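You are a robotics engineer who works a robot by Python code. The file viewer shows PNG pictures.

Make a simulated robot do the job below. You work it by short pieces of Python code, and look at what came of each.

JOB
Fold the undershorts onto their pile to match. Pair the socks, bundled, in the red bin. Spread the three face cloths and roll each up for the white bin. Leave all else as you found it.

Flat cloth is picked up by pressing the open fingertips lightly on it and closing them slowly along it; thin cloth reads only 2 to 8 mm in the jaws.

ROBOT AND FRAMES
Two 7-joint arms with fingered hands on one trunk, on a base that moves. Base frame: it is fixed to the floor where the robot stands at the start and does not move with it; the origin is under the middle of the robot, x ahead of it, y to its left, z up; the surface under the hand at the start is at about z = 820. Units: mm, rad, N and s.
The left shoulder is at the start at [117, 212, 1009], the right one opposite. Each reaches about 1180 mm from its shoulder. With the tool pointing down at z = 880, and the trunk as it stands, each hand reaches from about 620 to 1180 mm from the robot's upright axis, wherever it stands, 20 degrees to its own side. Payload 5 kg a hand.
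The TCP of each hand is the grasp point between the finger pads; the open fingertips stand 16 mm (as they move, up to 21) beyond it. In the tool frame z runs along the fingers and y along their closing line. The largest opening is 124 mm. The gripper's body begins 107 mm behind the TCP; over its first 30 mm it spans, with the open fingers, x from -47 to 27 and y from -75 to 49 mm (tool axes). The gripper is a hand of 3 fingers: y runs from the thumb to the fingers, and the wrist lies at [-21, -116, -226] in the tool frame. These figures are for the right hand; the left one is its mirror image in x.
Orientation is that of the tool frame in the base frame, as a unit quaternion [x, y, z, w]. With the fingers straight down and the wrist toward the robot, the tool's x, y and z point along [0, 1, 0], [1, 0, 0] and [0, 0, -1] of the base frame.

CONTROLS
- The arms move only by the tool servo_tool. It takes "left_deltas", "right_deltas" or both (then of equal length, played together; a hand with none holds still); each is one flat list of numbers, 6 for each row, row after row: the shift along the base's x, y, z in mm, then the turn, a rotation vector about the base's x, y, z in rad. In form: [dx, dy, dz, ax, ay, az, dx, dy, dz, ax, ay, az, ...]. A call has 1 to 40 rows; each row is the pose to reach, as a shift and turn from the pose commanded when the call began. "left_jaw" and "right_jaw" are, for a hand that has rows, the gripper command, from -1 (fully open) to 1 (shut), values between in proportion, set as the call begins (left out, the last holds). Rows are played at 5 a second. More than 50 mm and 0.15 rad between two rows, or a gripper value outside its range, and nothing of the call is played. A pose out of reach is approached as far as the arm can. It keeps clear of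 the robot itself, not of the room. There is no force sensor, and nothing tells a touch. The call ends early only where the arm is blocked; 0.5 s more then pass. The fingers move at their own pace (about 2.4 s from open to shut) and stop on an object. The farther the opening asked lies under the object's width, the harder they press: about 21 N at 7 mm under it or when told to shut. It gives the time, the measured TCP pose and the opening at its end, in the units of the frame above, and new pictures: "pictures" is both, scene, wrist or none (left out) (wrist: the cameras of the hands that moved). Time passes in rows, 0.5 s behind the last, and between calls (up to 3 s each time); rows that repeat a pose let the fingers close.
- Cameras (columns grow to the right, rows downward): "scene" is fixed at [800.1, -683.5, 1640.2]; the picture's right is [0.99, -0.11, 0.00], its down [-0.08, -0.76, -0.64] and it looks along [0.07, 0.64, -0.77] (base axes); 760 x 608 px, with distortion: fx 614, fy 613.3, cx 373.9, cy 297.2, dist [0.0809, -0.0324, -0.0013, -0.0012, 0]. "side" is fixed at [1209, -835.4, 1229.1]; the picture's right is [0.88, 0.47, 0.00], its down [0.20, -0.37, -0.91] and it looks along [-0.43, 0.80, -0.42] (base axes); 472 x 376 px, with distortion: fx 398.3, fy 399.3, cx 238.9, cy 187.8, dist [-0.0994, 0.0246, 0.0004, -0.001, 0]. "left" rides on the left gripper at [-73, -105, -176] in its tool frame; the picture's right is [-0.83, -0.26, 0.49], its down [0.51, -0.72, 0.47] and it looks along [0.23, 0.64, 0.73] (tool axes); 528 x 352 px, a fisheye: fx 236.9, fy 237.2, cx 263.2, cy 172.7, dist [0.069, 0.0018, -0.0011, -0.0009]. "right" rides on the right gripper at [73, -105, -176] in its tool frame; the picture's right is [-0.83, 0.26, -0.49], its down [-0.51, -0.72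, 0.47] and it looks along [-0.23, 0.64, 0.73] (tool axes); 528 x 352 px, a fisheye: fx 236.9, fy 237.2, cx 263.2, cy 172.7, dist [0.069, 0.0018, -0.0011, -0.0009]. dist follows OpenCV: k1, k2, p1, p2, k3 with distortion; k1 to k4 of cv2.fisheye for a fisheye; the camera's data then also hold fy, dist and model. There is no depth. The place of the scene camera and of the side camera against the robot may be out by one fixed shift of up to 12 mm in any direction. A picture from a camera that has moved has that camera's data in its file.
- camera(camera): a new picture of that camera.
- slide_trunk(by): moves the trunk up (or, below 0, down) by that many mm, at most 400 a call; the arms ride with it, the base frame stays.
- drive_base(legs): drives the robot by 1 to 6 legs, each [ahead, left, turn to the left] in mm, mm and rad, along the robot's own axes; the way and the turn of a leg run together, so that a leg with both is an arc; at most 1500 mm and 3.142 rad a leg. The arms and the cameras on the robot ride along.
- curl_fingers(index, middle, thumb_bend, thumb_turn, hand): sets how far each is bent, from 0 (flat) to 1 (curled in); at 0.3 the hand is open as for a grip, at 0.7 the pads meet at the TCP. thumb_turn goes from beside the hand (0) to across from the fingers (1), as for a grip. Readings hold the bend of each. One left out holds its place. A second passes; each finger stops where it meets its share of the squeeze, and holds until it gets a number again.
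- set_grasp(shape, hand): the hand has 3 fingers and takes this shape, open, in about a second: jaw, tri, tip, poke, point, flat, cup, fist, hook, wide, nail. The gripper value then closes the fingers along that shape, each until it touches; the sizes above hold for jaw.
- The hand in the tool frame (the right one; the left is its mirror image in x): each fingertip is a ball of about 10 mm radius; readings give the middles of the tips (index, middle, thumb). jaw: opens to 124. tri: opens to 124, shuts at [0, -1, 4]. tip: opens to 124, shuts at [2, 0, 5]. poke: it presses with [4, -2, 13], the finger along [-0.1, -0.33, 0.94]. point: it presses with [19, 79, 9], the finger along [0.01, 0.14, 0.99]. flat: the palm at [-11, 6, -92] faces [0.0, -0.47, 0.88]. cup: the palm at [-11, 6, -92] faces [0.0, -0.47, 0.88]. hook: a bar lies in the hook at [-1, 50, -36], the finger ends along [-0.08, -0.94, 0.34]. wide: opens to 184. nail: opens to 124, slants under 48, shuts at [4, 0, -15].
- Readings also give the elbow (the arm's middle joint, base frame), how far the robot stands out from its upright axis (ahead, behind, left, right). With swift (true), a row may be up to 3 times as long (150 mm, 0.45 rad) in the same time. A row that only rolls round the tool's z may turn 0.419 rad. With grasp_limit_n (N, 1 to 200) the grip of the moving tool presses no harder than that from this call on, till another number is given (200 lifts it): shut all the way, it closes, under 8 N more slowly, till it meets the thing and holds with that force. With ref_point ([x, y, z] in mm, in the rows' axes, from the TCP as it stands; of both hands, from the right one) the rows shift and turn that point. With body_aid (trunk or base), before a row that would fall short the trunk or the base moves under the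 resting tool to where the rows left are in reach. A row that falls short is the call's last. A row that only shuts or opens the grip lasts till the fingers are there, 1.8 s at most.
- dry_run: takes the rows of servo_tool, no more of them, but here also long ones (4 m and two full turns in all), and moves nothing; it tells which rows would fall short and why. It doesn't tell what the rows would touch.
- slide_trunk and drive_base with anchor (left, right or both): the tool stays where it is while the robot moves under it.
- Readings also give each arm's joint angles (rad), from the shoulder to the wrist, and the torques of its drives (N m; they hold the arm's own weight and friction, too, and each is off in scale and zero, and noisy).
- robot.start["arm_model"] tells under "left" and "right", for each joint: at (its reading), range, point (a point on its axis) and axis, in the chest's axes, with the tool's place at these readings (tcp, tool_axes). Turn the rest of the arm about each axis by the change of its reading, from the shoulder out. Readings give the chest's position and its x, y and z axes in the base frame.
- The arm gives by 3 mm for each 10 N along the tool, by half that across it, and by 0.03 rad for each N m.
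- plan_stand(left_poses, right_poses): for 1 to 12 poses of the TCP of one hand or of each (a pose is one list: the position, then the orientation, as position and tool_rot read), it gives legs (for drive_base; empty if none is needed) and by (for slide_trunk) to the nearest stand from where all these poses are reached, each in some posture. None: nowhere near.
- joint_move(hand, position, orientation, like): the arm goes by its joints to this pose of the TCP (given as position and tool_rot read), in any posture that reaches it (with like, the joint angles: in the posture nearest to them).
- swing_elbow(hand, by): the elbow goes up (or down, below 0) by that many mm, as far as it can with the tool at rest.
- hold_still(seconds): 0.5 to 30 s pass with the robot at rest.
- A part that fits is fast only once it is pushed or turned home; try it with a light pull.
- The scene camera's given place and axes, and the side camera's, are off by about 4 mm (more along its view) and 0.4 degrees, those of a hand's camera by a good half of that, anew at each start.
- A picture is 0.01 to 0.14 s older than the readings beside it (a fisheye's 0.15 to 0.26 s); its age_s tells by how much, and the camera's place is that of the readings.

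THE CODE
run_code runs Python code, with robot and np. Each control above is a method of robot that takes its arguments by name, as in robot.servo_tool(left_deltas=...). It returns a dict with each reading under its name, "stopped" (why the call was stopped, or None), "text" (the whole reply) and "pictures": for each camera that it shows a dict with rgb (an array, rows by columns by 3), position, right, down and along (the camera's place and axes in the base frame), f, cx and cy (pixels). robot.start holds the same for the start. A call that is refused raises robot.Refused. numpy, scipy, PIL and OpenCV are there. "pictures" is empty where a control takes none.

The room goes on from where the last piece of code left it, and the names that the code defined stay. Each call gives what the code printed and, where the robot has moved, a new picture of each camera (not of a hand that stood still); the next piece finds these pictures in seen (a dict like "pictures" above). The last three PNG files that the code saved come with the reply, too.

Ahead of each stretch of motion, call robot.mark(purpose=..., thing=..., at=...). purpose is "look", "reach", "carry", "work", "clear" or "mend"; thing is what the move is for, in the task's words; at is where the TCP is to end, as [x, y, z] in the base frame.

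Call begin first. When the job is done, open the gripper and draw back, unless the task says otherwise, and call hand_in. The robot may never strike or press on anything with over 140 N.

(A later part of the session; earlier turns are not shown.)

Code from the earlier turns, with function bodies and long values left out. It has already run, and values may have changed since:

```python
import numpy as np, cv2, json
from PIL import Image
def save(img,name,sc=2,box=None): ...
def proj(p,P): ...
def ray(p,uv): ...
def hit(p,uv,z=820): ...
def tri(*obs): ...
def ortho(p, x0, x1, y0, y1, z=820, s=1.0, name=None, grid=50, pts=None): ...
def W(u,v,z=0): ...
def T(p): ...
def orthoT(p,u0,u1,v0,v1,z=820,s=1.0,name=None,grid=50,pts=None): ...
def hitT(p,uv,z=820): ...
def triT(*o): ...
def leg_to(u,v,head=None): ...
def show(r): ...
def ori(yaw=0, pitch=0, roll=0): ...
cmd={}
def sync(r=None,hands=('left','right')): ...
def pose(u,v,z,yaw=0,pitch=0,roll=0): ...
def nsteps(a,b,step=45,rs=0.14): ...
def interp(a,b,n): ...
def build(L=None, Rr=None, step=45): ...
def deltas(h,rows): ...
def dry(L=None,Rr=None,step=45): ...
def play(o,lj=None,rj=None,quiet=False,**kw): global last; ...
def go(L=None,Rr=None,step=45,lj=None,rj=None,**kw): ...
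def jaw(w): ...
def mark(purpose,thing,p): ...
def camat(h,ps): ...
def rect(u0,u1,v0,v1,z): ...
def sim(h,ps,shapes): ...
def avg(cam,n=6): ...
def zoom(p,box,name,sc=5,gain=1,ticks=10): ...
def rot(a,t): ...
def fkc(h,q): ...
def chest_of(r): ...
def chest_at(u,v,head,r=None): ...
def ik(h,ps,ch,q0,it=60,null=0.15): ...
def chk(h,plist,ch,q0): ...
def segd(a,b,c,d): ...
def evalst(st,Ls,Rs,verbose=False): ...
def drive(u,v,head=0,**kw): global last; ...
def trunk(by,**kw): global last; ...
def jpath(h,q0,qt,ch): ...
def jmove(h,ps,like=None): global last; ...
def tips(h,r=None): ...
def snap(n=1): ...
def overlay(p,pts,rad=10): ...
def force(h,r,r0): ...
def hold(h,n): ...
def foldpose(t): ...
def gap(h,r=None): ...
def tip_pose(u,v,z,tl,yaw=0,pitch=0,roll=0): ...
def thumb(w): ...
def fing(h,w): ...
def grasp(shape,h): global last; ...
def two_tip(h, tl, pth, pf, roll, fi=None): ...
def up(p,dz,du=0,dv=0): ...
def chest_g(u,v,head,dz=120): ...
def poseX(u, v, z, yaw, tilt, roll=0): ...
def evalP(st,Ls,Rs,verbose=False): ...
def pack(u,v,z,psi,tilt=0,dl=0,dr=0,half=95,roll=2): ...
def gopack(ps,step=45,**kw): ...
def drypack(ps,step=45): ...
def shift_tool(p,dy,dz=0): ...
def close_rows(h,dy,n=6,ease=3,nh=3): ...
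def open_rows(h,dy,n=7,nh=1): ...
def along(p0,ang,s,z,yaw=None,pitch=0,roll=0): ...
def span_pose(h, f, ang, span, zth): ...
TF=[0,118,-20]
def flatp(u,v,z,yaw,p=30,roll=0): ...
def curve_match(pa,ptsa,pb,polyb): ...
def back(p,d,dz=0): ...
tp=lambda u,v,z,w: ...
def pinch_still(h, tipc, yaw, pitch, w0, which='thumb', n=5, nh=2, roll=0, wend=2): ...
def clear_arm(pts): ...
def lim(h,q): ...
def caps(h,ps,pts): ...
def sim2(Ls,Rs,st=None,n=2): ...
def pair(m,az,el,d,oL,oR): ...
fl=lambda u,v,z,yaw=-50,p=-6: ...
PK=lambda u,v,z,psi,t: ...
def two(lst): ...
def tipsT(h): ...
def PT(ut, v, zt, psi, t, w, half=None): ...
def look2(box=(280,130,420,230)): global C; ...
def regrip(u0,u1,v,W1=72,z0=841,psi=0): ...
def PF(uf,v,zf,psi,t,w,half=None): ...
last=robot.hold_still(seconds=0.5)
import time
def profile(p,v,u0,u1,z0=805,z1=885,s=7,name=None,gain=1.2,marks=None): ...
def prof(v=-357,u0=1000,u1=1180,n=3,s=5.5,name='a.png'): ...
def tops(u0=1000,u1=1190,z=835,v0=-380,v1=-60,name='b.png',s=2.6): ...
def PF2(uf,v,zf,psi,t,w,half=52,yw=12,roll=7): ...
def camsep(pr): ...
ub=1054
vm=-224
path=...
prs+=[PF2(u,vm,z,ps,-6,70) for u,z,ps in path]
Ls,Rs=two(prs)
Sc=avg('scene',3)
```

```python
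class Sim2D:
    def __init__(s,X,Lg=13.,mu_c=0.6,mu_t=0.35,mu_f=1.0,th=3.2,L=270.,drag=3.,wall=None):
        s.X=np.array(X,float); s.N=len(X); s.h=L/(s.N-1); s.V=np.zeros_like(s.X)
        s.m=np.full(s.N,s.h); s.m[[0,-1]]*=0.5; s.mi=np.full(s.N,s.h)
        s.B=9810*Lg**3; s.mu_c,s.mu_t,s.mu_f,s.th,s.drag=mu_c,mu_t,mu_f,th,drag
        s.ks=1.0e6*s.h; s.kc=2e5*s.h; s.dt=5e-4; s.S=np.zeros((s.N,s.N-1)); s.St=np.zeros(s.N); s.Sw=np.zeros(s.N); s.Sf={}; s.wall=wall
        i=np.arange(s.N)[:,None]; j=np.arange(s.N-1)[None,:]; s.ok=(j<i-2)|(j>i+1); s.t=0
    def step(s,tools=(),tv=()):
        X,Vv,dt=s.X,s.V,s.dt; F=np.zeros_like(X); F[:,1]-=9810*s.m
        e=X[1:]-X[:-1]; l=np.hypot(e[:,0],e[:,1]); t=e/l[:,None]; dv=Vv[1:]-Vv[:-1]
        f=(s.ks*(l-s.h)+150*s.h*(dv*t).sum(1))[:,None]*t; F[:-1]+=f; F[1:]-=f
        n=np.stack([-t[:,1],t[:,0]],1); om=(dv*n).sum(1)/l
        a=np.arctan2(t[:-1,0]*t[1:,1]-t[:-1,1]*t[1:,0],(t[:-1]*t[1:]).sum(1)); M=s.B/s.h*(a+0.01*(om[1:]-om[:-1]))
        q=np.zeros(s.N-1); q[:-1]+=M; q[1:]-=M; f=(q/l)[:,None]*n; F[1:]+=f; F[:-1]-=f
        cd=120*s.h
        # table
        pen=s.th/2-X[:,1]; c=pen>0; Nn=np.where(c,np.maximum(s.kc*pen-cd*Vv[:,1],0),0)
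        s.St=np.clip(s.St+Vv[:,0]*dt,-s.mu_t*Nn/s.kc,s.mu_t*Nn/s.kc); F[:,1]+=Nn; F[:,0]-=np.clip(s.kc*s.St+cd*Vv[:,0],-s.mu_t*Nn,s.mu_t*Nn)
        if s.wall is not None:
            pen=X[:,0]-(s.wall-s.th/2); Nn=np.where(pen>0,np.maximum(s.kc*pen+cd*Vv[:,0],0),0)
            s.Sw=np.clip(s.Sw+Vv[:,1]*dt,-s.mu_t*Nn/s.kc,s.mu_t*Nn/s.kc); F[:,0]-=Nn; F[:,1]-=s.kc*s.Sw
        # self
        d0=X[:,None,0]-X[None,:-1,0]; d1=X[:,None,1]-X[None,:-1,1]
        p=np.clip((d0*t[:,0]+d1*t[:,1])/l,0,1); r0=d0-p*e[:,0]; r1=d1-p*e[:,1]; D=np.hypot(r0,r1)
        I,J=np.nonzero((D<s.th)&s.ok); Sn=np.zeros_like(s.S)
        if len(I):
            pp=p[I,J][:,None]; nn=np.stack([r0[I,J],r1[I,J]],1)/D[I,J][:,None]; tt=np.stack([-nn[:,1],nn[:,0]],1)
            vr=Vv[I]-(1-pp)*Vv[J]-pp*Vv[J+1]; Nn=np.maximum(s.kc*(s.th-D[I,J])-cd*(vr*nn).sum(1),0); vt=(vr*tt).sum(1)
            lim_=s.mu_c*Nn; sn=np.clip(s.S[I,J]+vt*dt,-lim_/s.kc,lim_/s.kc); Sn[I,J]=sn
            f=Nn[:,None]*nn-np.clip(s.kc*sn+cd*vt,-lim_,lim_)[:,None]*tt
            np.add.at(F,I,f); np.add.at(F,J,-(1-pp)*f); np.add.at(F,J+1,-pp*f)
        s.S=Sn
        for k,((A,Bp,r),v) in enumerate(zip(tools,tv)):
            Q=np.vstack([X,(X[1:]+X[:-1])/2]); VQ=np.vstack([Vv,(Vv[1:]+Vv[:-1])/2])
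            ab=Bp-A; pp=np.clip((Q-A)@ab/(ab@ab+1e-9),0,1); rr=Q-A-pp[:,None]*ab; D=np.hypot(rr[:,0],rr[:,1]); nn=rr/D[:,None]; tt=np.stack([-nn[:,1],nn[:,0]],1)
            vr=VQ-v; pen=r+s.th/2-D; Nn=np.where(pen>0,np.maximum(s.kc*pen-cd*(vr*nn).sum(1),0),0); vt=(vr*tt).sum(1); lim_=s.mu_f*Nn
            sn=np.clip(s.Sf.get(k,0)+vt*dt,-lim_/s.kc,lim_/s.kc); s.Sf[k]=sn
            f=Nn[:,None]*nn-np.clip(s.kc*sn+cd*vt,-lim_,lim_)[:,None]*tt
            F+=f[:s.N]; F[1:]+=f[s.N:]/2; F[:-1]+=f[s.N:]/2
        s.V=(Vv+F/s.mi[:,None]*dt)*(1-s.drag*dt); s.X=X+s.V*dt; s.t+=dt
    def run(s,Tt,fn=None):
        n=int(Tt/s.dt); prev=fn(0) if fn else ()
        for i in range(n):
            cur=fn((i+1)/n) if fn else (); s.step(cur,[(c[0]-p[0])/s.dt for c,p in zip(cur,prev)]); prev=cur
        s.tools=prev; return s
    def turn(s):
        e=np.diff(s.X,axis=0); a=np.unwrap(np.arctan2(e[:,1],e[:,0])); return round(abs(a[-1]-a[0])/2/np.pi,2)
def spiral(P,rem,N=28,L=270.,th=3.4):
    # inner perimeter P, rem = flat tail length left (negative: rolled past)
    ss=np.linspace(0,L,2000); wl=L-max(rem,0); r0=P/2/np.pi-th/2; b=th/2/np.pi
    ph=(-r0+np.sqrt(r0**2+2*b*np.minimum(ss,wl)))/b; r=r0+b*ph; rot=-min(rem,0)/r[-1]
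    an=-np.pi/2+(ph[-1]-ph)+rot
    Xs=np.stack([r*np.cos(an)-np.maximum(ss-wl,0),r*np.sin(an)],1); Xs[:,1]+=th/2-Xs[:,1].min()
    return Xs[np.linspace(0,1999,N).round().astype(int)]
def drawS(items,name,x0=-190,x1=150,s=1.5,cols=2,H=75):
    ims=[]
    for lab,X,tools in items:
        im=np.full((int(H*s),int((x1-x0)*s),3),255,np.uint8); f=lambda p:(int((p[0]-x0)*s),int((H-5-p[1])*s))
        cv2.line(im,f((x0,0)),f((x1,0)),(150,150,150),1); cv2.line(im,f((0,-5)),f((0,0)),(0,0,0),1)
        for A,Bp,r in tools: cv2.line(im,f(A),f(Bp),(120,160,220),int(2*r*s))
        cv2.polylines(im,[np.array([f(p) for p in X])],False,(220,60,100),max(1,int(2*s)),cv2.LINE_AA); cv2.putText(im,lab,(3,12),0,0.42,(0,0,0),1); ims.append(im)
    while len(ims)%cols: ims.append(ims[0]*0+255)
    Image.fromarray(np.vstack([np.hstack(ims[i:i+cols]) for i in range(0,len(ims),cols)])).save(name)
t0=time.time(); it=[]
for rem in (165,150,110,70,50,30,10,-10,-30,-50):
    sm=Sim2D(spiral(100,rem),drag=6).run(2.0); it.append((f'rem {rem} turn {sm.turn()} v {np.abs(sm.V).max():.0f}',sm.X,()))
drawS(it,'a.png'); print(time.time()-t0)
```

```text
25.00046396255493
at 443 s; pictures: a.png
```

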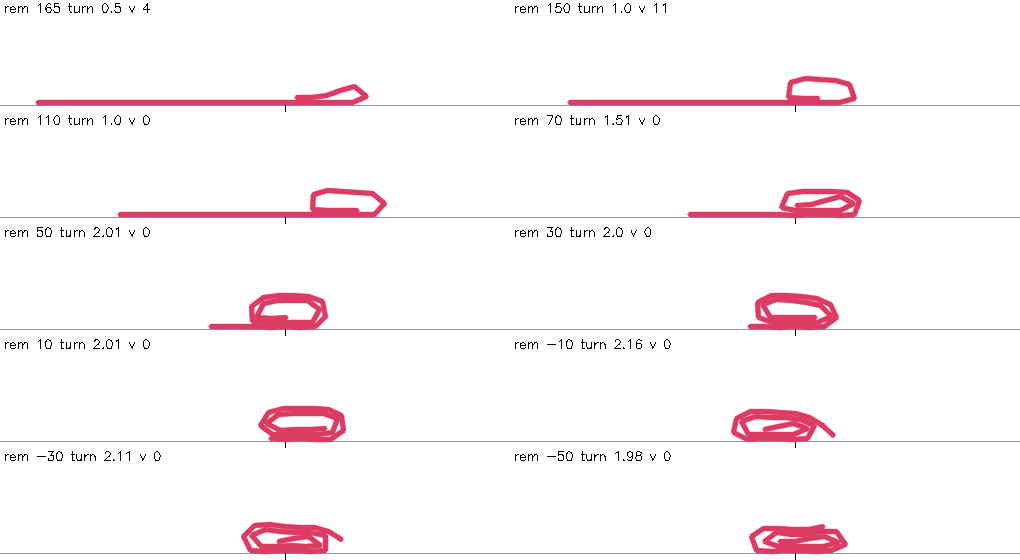

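```python
t0=time.time(); it=[]
for rem in (140,100,70,50,30,10,-10,-30):
  for Lg in (17,21):
    sm=Sim2D(spiral(100,rem,N=34),Lg=Lg,drag=6); sm.dt=4e-4; sm.run(1.6); it.append((f'Lg {Lg} rem {rem} turn {sm.turn()} v {np.abs(sm.V).max():.0f} h {sm.X[:,1].max():.0f}',sm.X,()))
drawS(it,'a.png',x0=-160,x1=180); print(time.time()-t0)
```

```text
39.305845737457275
at 443 s; pictures: a.png
```

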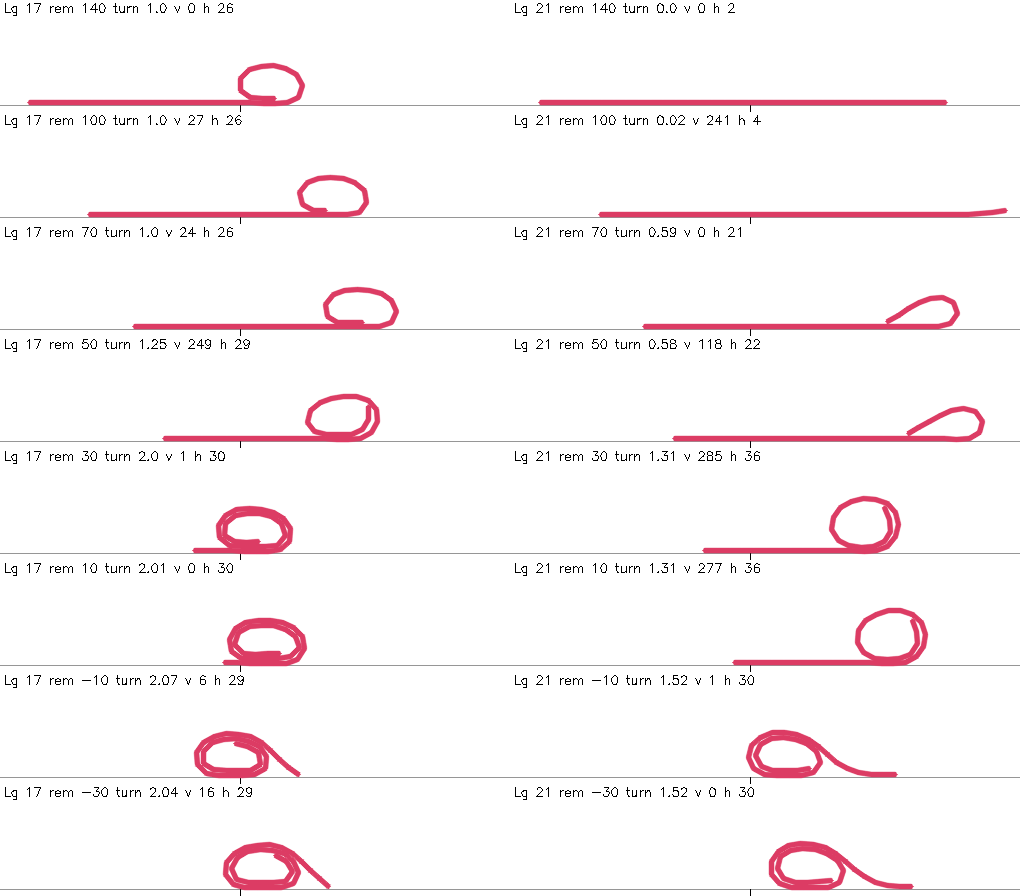

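```python
def PL(ul,v,zl,psi,t,w,lobe='f',half=66,yw=8,roll=7):
    # both hands; half = TCP half-separation; (ul,zl) = centre of fingertips ('f') or thumb tips ('t')
    a,b=pack(0,0,0,0,t,dl=-yw,dr=yw,half=half,roll=roll)
    tl=np.array([0,w/2+10.5,5]) if lobe=='f' else np.array(thumb(w))
    off=T(a[1].apply(tl)); an=np.radians(psi)
    return pack(ul-off[0]*np.cos(an),v-off[0]*np.sin(an),zl-off[2],psi,t,dl=-yw,dr=yw,half=half,roll=roll)
ub=1094.5; vm=-221
print(camsep(PL(1000,vm,850,0,-6,70)))
prs=[PL(990,vm,864,0,-6,70,yw=11),PL(1030,vm,870,0.5,-6,70,yw=10),PL(1070,vm,870,1,-6,70,yw=9),PL(ub+10,vm,862,1.3,-6,70)]
path=[(ub+17,847),(ub+15,834),(ub+8,833.5),(ub+2,838),(ub-6,843),(ub-16,847),(ub-28,850),(ub-42,851),(ub-56,851)]
prs+=[PL(u,vm,z,1.3,-6,70) for u,z in path]
Ls,Rs=two(prs)
mark('mend','pink face cloth',Rs[-1])
play({'left':Ls,'right':Rs})
print(tipsT('left'),tipsT('right'))
prof(u0=940,u1=1120); tops(950,1110,s=2.6)
```

```text
[-0. 60.  0.]
t 446.4 stop None base [  78. -216.] -0.002
  left [ 991.7 -155.8  861.3] w 70.8 j [2.087, 0.522, -1.796, 1.361, 1.269, -0.878, 0.929] elb [ 590.  204. 1188.]
  right [ 994.4 -288.3  860.1] w 70.0 j [2.178, 0.506, -1.955, 1.34, 1.408, -0.761, 0.857] elb [ 591. -631. 1225.]
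  err {'left': 1.3, 'right': 1.6}
[[1035. -169.  853.]
 [1037. -145.  850.]
 [ 946. -151.  862.]] [[1037. -273.  852.]
 [1040. -295.  849.]
 [ 949. -296.  861.]]
at 447 s; pictures: scene, right, left, side, a.png, b.png
```

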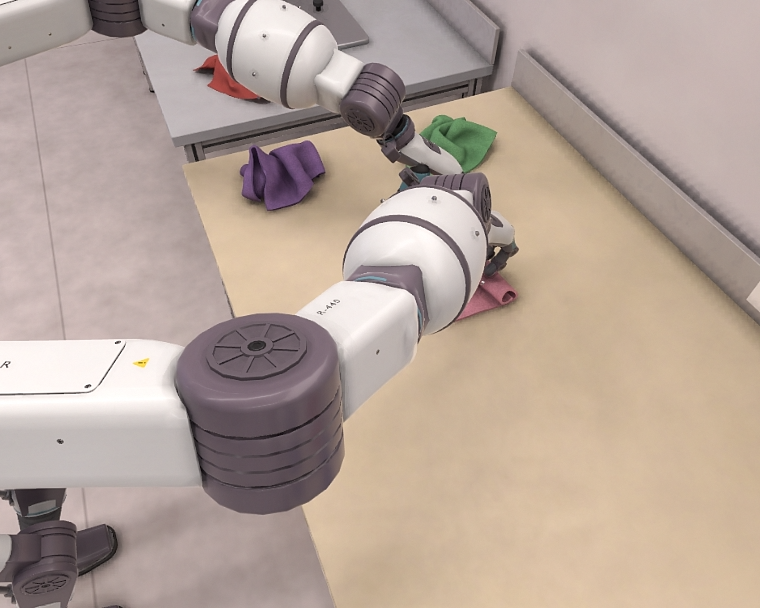

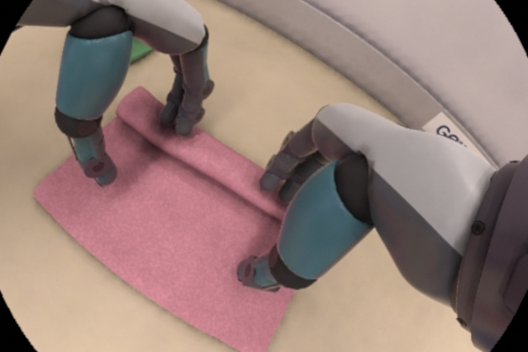

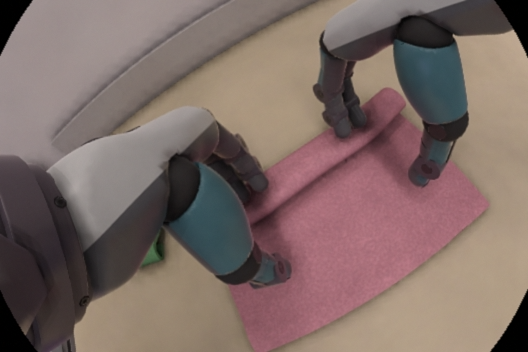

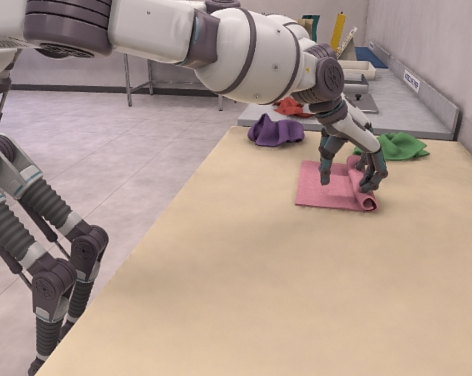

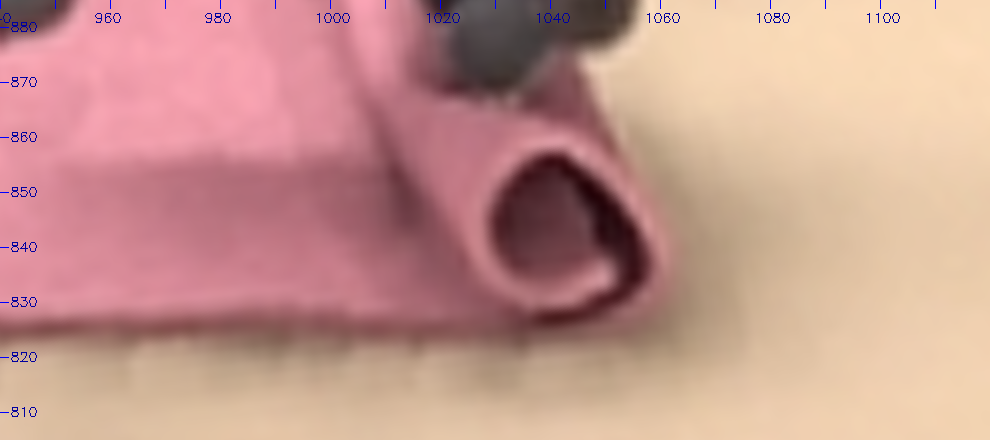

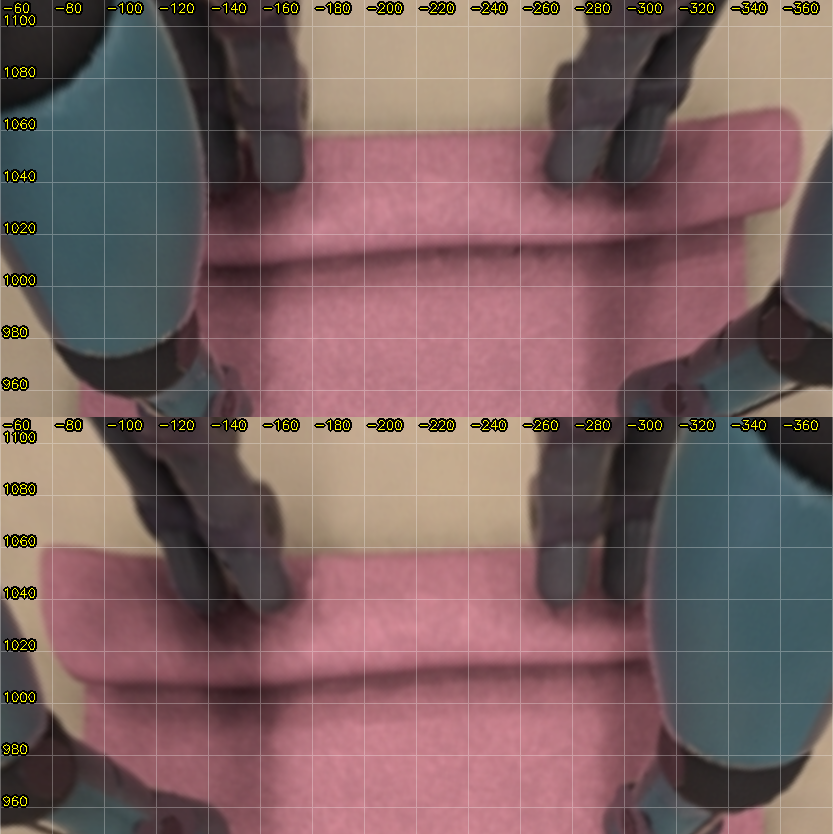

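```python
print({k:last[k] for k in last if 'bend' in k or 'curl' in k})
path=[(ub-64,851),(ub-69,853),(ub-70,859),(ub-69,867),(ub-60,877),(ub-25,880),(ub+15,878),(ub+55,872),(ub+80,862)]
prs=[PL(u,vm,z,1.3,-6 if i<6 else -6+2*(i-5),70) for i,(u,z) in enumerate(path)]
Ls,Rs=two(prs)
mark('reach','pink face cloth',Rs[-1])
play({'left':Ls,'right':Rs})
print(tipsT('left'),tipsT('right'))
prof(u0=940,u1=1120); tops(950,1110,s=2.6)
print(last['text'])
```

```text
{'left_bend': [0.47, 0.47, 0.47, 1.0], 'right_bend': [0.47, 0.47, 0.47, 1.0]}
t 448.8 stop None base [  78. -216.] -0.002
  left [1125.7 -156.6  868.4] w 70.8 j [2.026, 0.293, -1.723, 0.827, 1.417, -0.773, 0.567] elb [ 625.   94. 1163.]
  right [1130.  -290.1  867.8] w 70.0 j [2.066, 0.278, -1.838, 0.78, 1.606, -0.721, 0.436] elb [ 625. -527. 1177.]
  err {'left': 2.8, 'right': 2.5}
[[1170. -170.  865.]
 [1172. -146.  862.]
 [1080. -151.  865.]] [[1173. -274.  864.]
 [1176. -297.  861.]
 [1084. -298.  864.]]
clock: 448.8
left_position: [1123.8, 169.6, 868.4]
left_tool_rot: [0.644, 0.762, -0.041, 0.046]
left_grip_width: 70.8
left_shape: jaw
left_bend: [0.47, 0.47, 0.47, 1.0]
left_fingertips: [[-7.7, 45.4, 4.4], [16.4, 44.8, 4.5], [0.1, -45.5, 3.9]]
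left_joint angles: [2.026, 0.293, -1.723, 0.827, 1.417, -0.773, 0.567]
left_joint torques: [59.11, 0.93, 14.41, -2.17, -0.17, 1.54, 0.1]
left_elbow: [572.4, 267.6, 1162.6]
right_position: [1165.9, 42.8, 867.8]
right_tool_rot: [0.529, 0.847, 0.029, -0.053]
right_grip_width: 70.0
right_shape: jaw
right_bend: [0.47, 0.47, 0.47, 1.0]
right_fingertips: [[7.8, 45.4, 4.7], [-14.9, 44.6, 4.6], [-0.5, -46.2, 3.9]]
right_joint angles: [2.066, 0.278, -1.838, 0.78, 1.606, -0.721, 0.436]
right_joint torques: [56.17, 0.08, 12.73, -3.57, 0.07, 1.55, 0.01]
right_elbow: [749.3, -327.6, 1177.1]
left joints allow a turn about the tool's z of: [0.698, -1.047]
right joints allow a turn about the tool's z of: [1.047, -0.524]
trunk travel left (down, up): [-395.0, 169.0]
robot x, y, heading: [136.3, -185.1, 0.286]
stands out: [1142.0, 273.0, 402.0, 398.0]
chest position: [195.7, -169.3, 1209.6]
chest axes: [[0.8305, 0.2438, -0.5008], [-0.2816, 0.9595, 0.0], [0.4805, 0.141, 0.8656]]
at 449 s; pictures: scene, right, left, side, a.png, b.png
```

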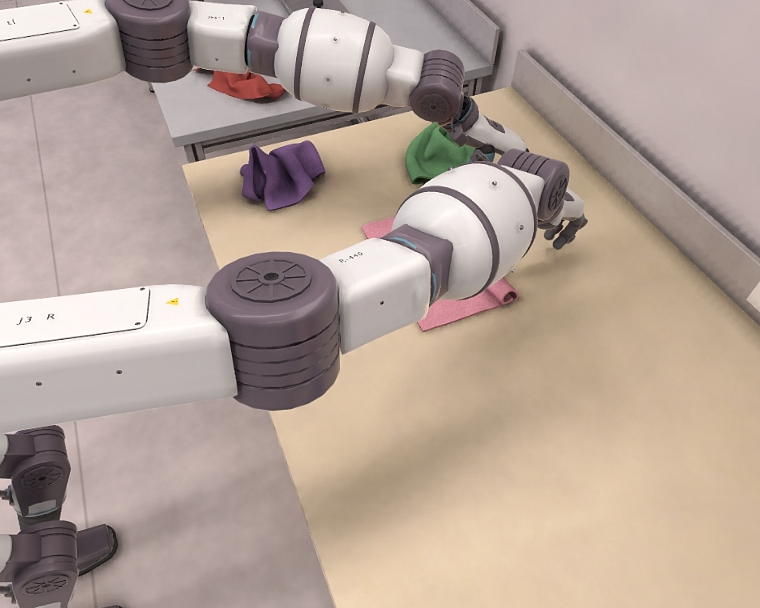

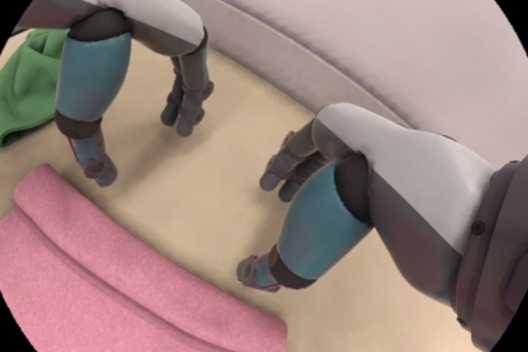

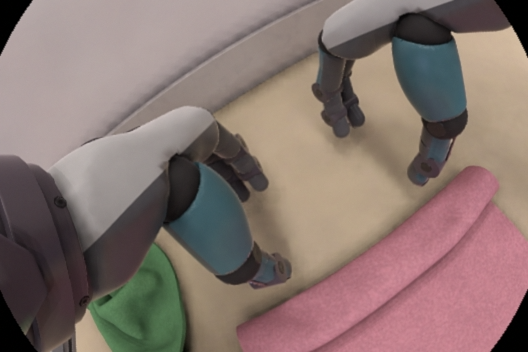

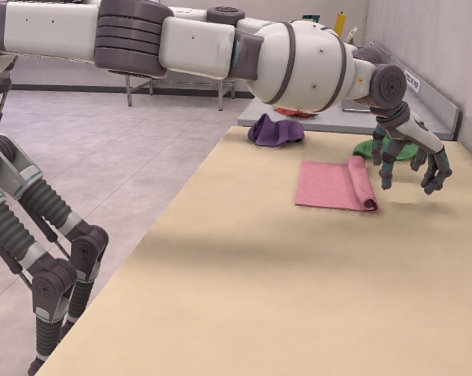

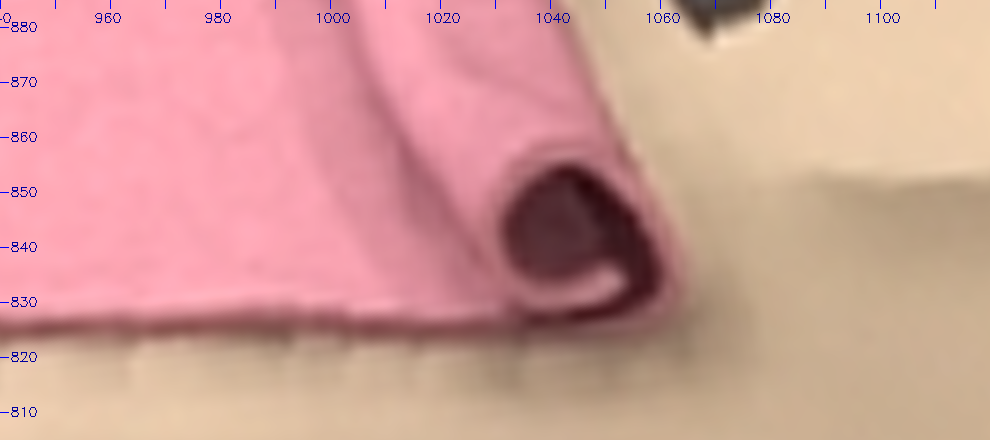

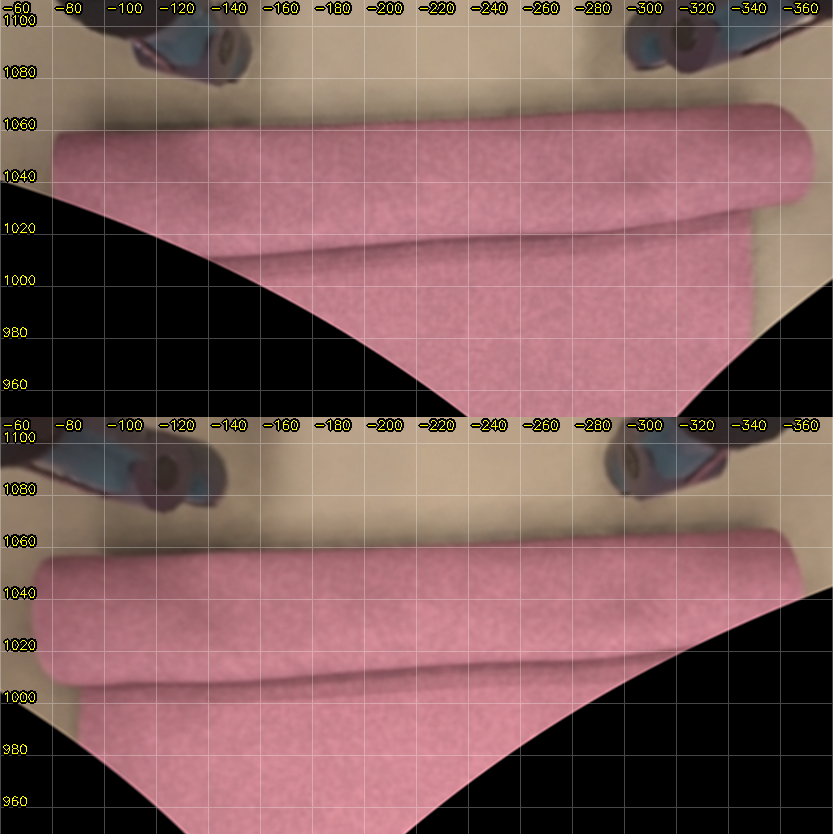

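```python
mark('work','pink face cloth',cmd['right'])
for h in ('left','right'):
    last=robot.curl_fingers(index=0.69,middle=0.39,hand=h)
print(last['left_fingertips'],last['right_fingertips'],last['left_bend'],last['right_bend'])
print(tipsT('left'),tipsT('right'))
zoom(avg('side',3),(340,90,470,230),'b.png',6,1.2);
```

```text
[[-8.1, 11.0, 5.7], [16.3, 57.1, 5.2], [0.1, -45.5, 3.9]] [[10.1, 29.4, 8.9], [-15.7, 57.6, 5.6], [-0.5, -46.2, 3.9]] [0.69, 0.39, 0.47, 1.0] [0.55, 0.39, 0.47, 1.0]
[[1135. -166.  863.]
 [1184. -148.  861.]
 [1080. -151.  864.]] [[1157. -274.  860.]
 [1189. -295.  860.]
 [1084. -298.  864.]]
at 451 s; pictures: scene, right, left, side, b.png
```

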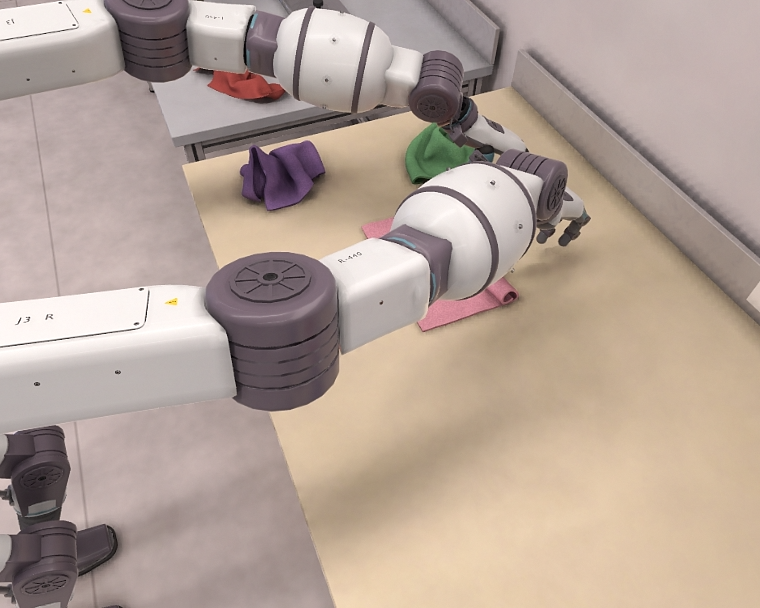

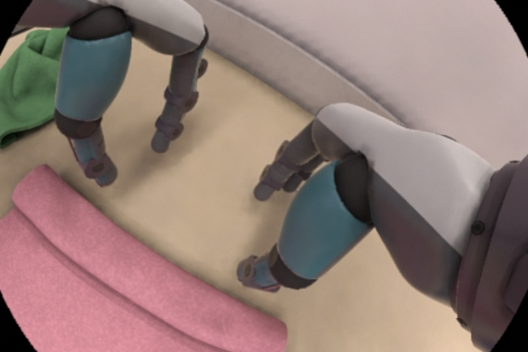

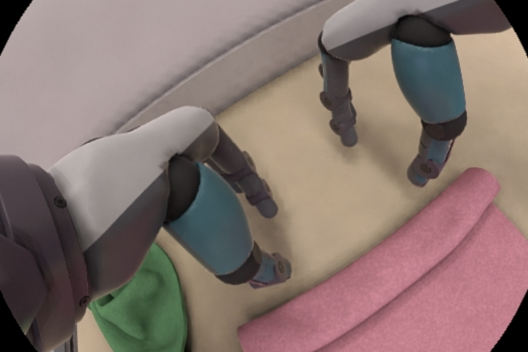

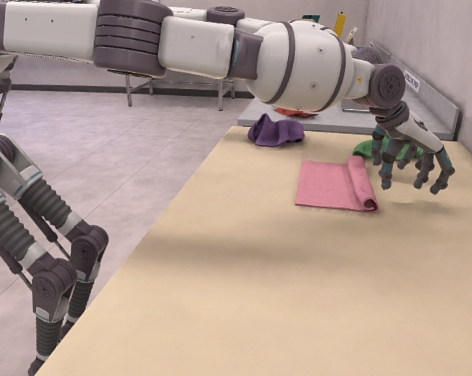

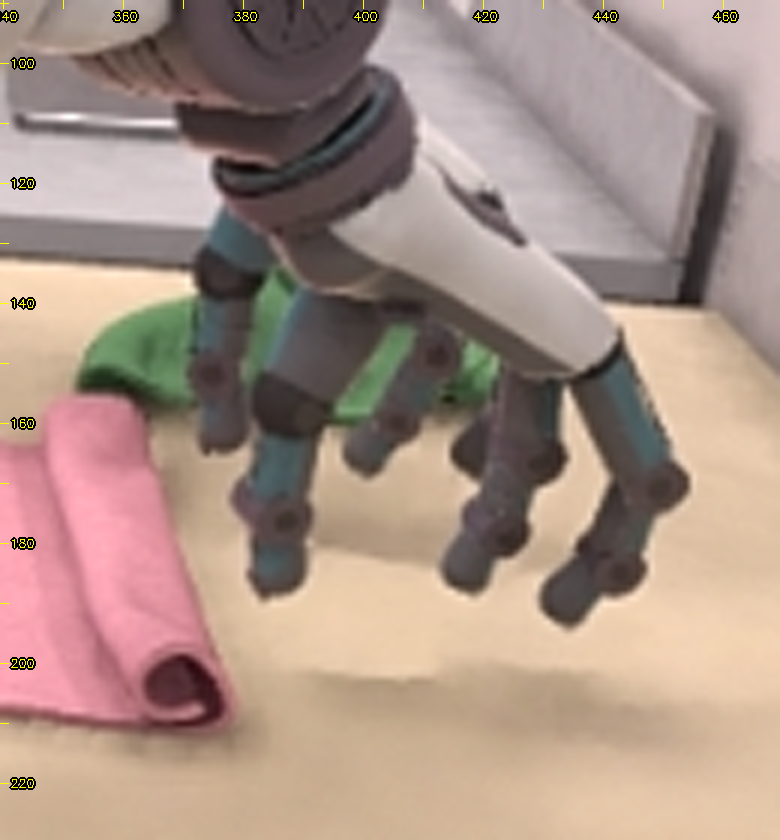

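```python
ub=1059.5
path=[(ub+17,849,2),(ub+15,836,2),(ub+7,835.5,2),(ub,838.5,2),(ub-10,843.5,2),(ub-22,847.5,1.8),(ub-36,849.5,1.6),(ub-52,850,1.4),(ub-68,850,1.2),(ub-84,850,1),(ub-100,850,0.8),(ub-116,850,0.6),(ub-132,850.5,0.4),(ub-148,851,0.2)]
Ls,Rs=two([PL(u,vm,z,ps,0,70,lobe='t') for u,z,ps in path])
mark('work','pink face cloth',Rs[-1])
play({'left':Ls,'right':Rs})
print(tipsT('left'),tipsT('right'))
prof(u0=860,u1=1040); tops(860,1030,s=2.5)
```

```text
t 454.8 stop None base [  78. -216.] -0.002
  left [ 956.  -154.2  855.5] w 42.7 j [2.096, 0.606, -1.836, 1.56, 1.037, -0.833, 1.133] elb [ 571.  237. 1189.]
  right [ 956.1 -286.4  856.6] w 42.3 j [2.21, 0.579, -2.009, 1.56, 1.098, -0.723, 1.182] elb [ 573. -666. 1235.]
  err {'left': 1.6, 'right': 2.4}
[[ 966. -164.  851.]
 [1015. -146.  849.]
 [ 911. -148.  851.]] [[ 965. -276.  853.]
 [1015. -293.  850.]
 [ 910. -293.  852.]]
at 455 s; pictures: scene, right, left, side, a.png, b.png
```

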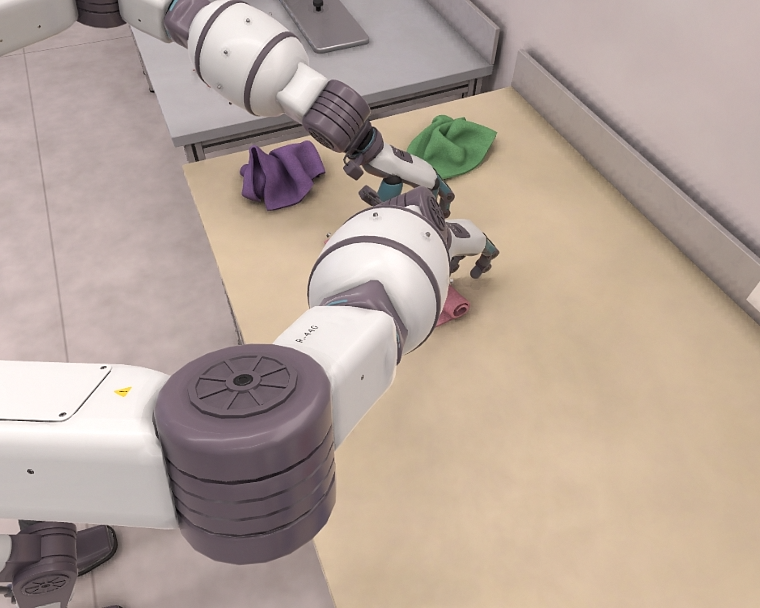

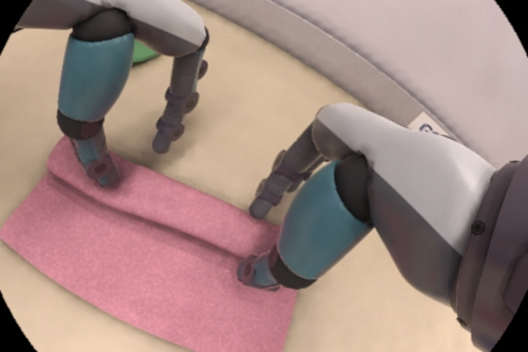

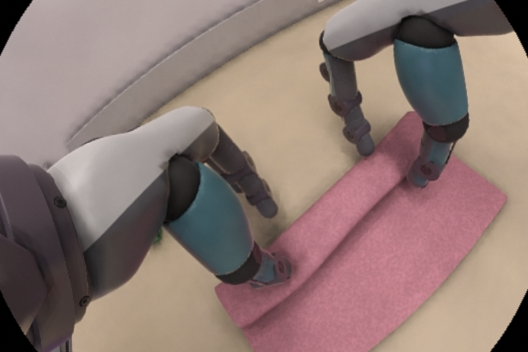

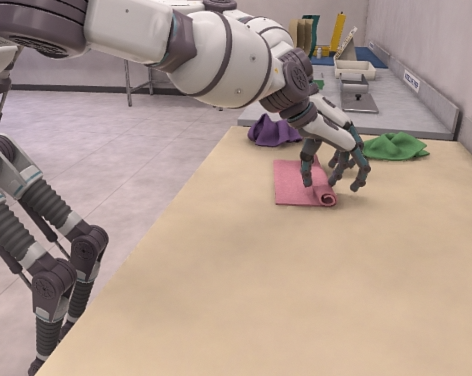

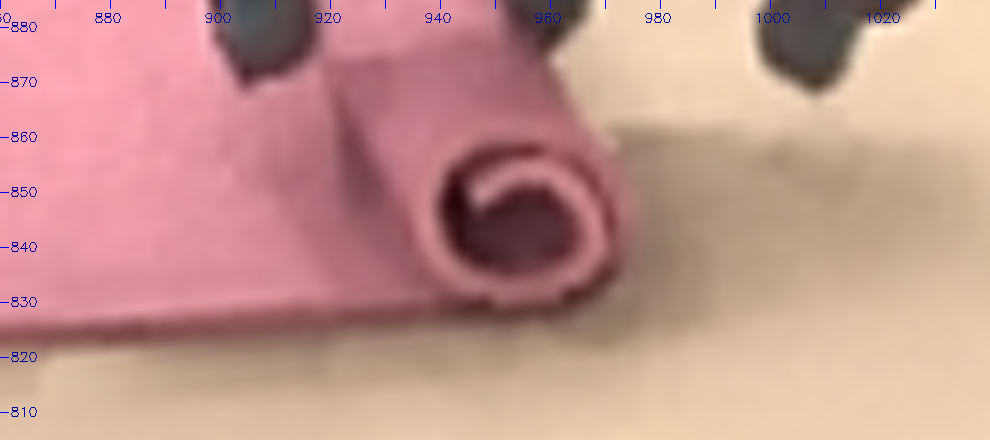

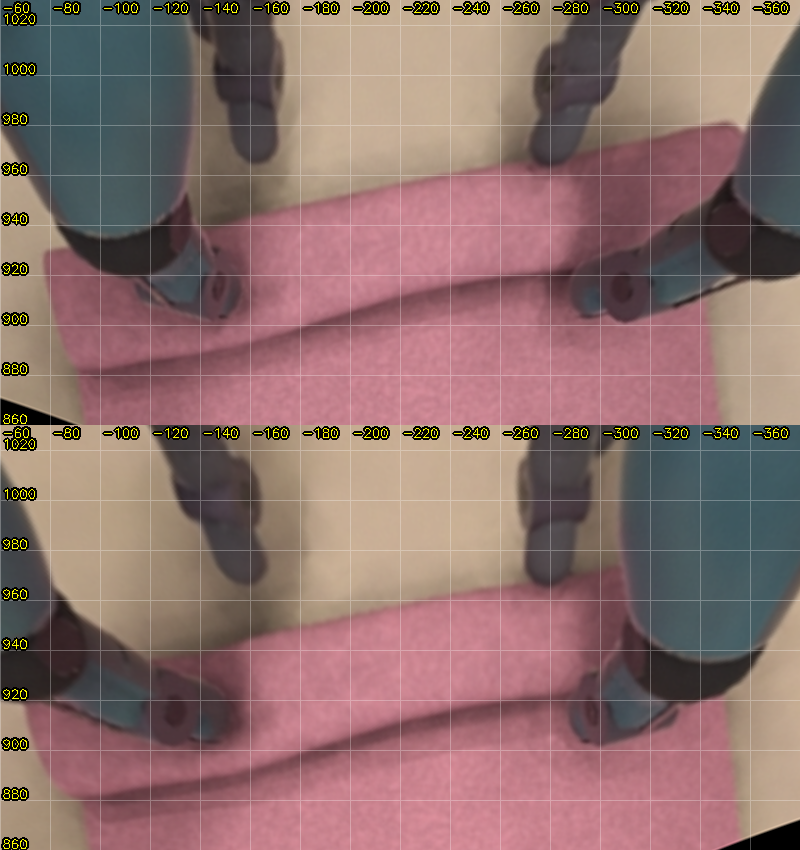

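```python
tops(780,1010,z=825,s=2.0)
prof(v=-350,u0=810,u1=990)
```

```text
at 455 s; pictures: b.png, a.png
```

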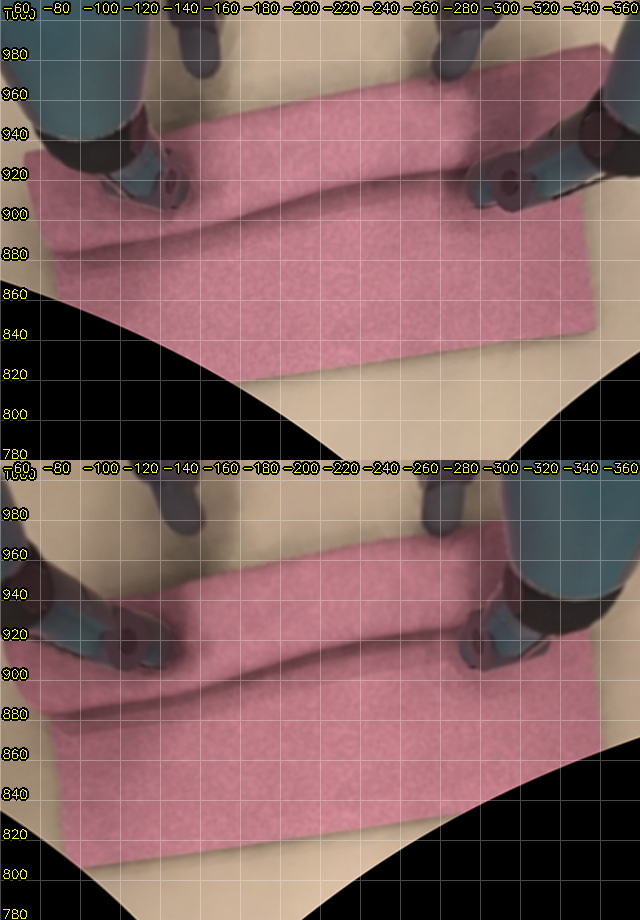

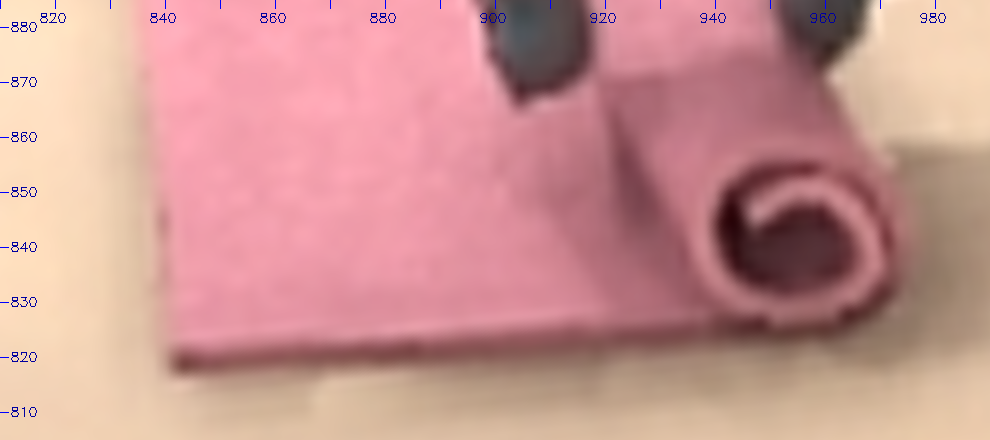

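```python
def adv(steps,psi):
    a=np.radians(psi); o={}
    for h in ('left','right'):
        k=0 if h=='left' else 1
        o[h]=[(cmd[h][0]+W(-np.broadcast_to(d,2)[k]*np.cos(a),-np.broadcast_to(d,2)[k]*np.sin(a),np.broadcast_to(dz,2)[k]),cmd[h][1]) for d,dz in steps]
    return o
o=adv([(10,3),(24,4.5),(38,5),(52,5),(66,5)],8.5)
mark('work','pink face cloth',o['right'][-1])
play(o)
print(tipsT('left'),tipsT('right'))
prof(v=-352,u0=810,u1=990); tops(770,980,z=828,s=2.2)
```

```text
t 456.3 stop None base [  78. -216.] -0.002
  left [ 890.2 -165.1  861. ] w 42.8 j [2.1, 0.672, -1.829, 1.763, 0.932, -0.916, 1.276] elb [ 557.  264. 1194.]
  right [ 890.7 -299.4  861.1] w 42.3 j [2.229, 0.681, -2.007, 1.766, 0.981, -0.792, 1.306] elb [ 547. -705. 1239.]
  err {'left': 2.3, 'right': 3.5}
[[ 900. -175.  856.]
 [ 949. -157.  854.]
 [ 845. -159.  857.]] [[ 900. -289.  857.]
 [ 950. -306.  854.]
 [ 845. -306.  857.]]
at 456 s; pictures: scene, right, left, side, a.png, b.png
```

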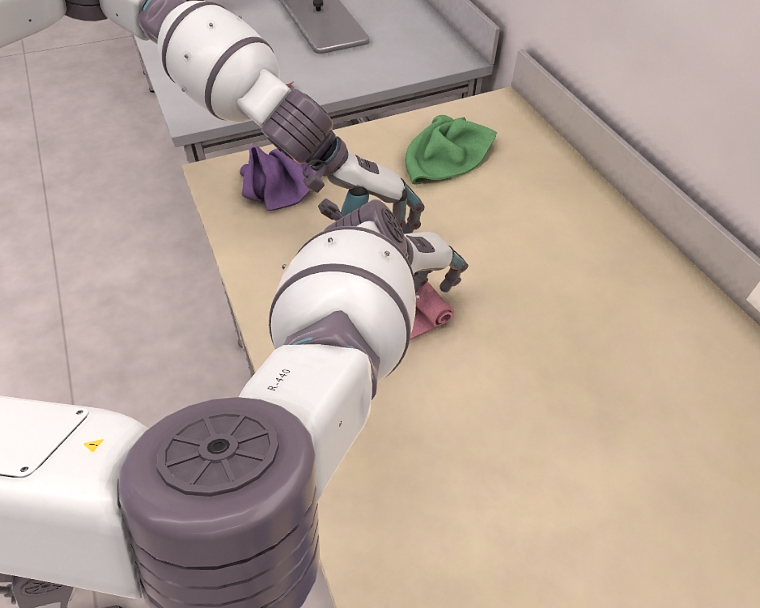

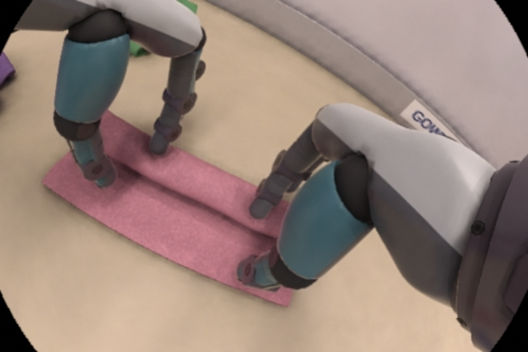

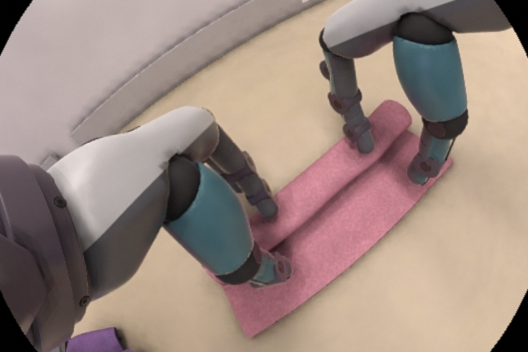

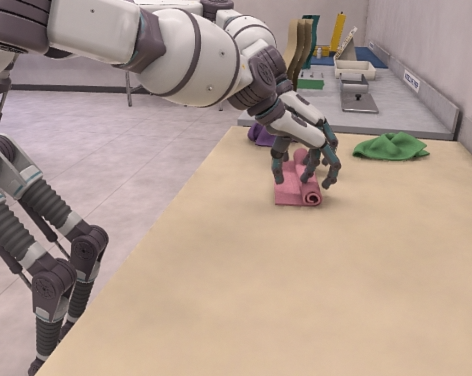

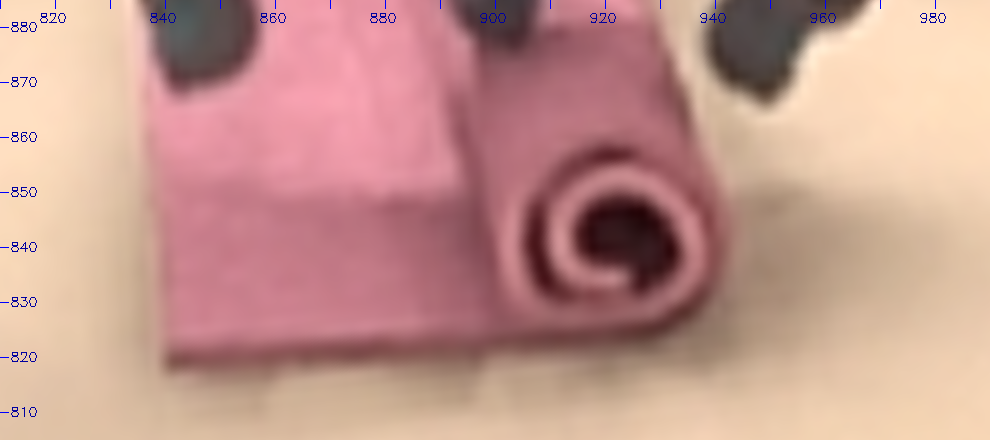

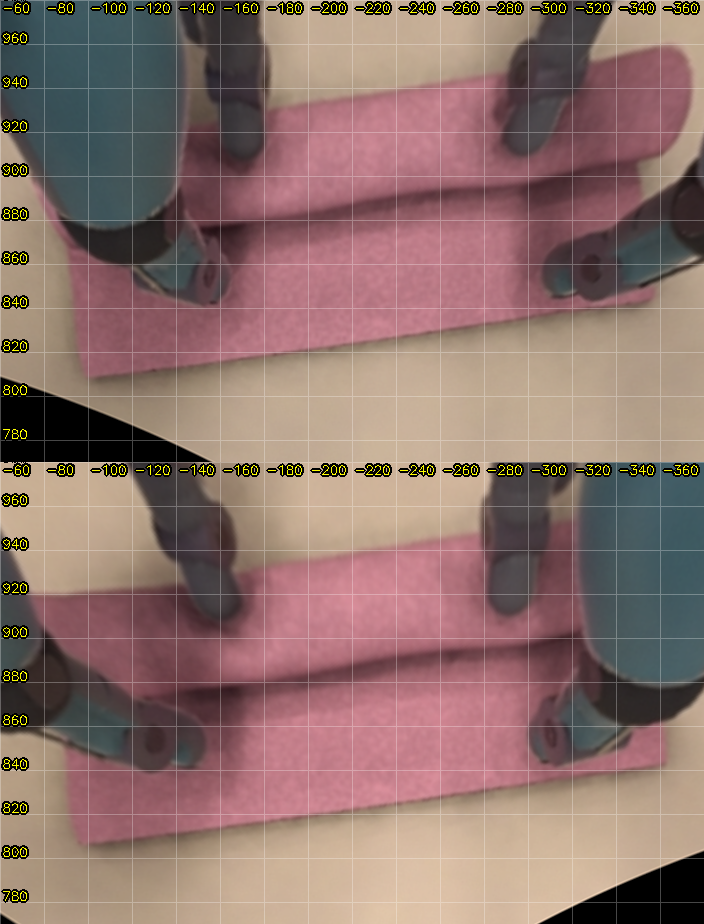

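```python
o=adv([(14,0),(28,0),(42,0.5),(56,0.5),(70,1),(84,1)],7.5)
mark('work','pink face cloth',o['right'][-1])
play(o)
print(tipsT('left'),tipsT('right'))
prof(v=-355,u0=790,u1=970); tops(760,960,z=830,s=2.2)
```

```text
t 458.0 stop None base [  78. -216.] -0.002
  left [ 807.4 -174.8  861.7] w 42.8 j [2.105, 0.728, -1.848, 1.986, 0.824, -1.016, 1.442] elb [ 539.  285. 1196.]
  right [ 807.8 -308.6  861.2] w 42.3 j [2.243, 0.787, -2.025, 2.0, 0.85, -0.876, 1.445] elb [ 513. -745. 1238.]
  err {'left': 1.8, 'right': 1.8}
[[ 817. -185.  857.]
 [ 866. -167.  855.]
 [ 762. -169.  858.]] [[ 817. -298.  858.]
 [ 867. -315.  854.]
 [ 762. -315.  857.]]
at 458 s; pictures: scene, right, left, side, a.png, b.png
```

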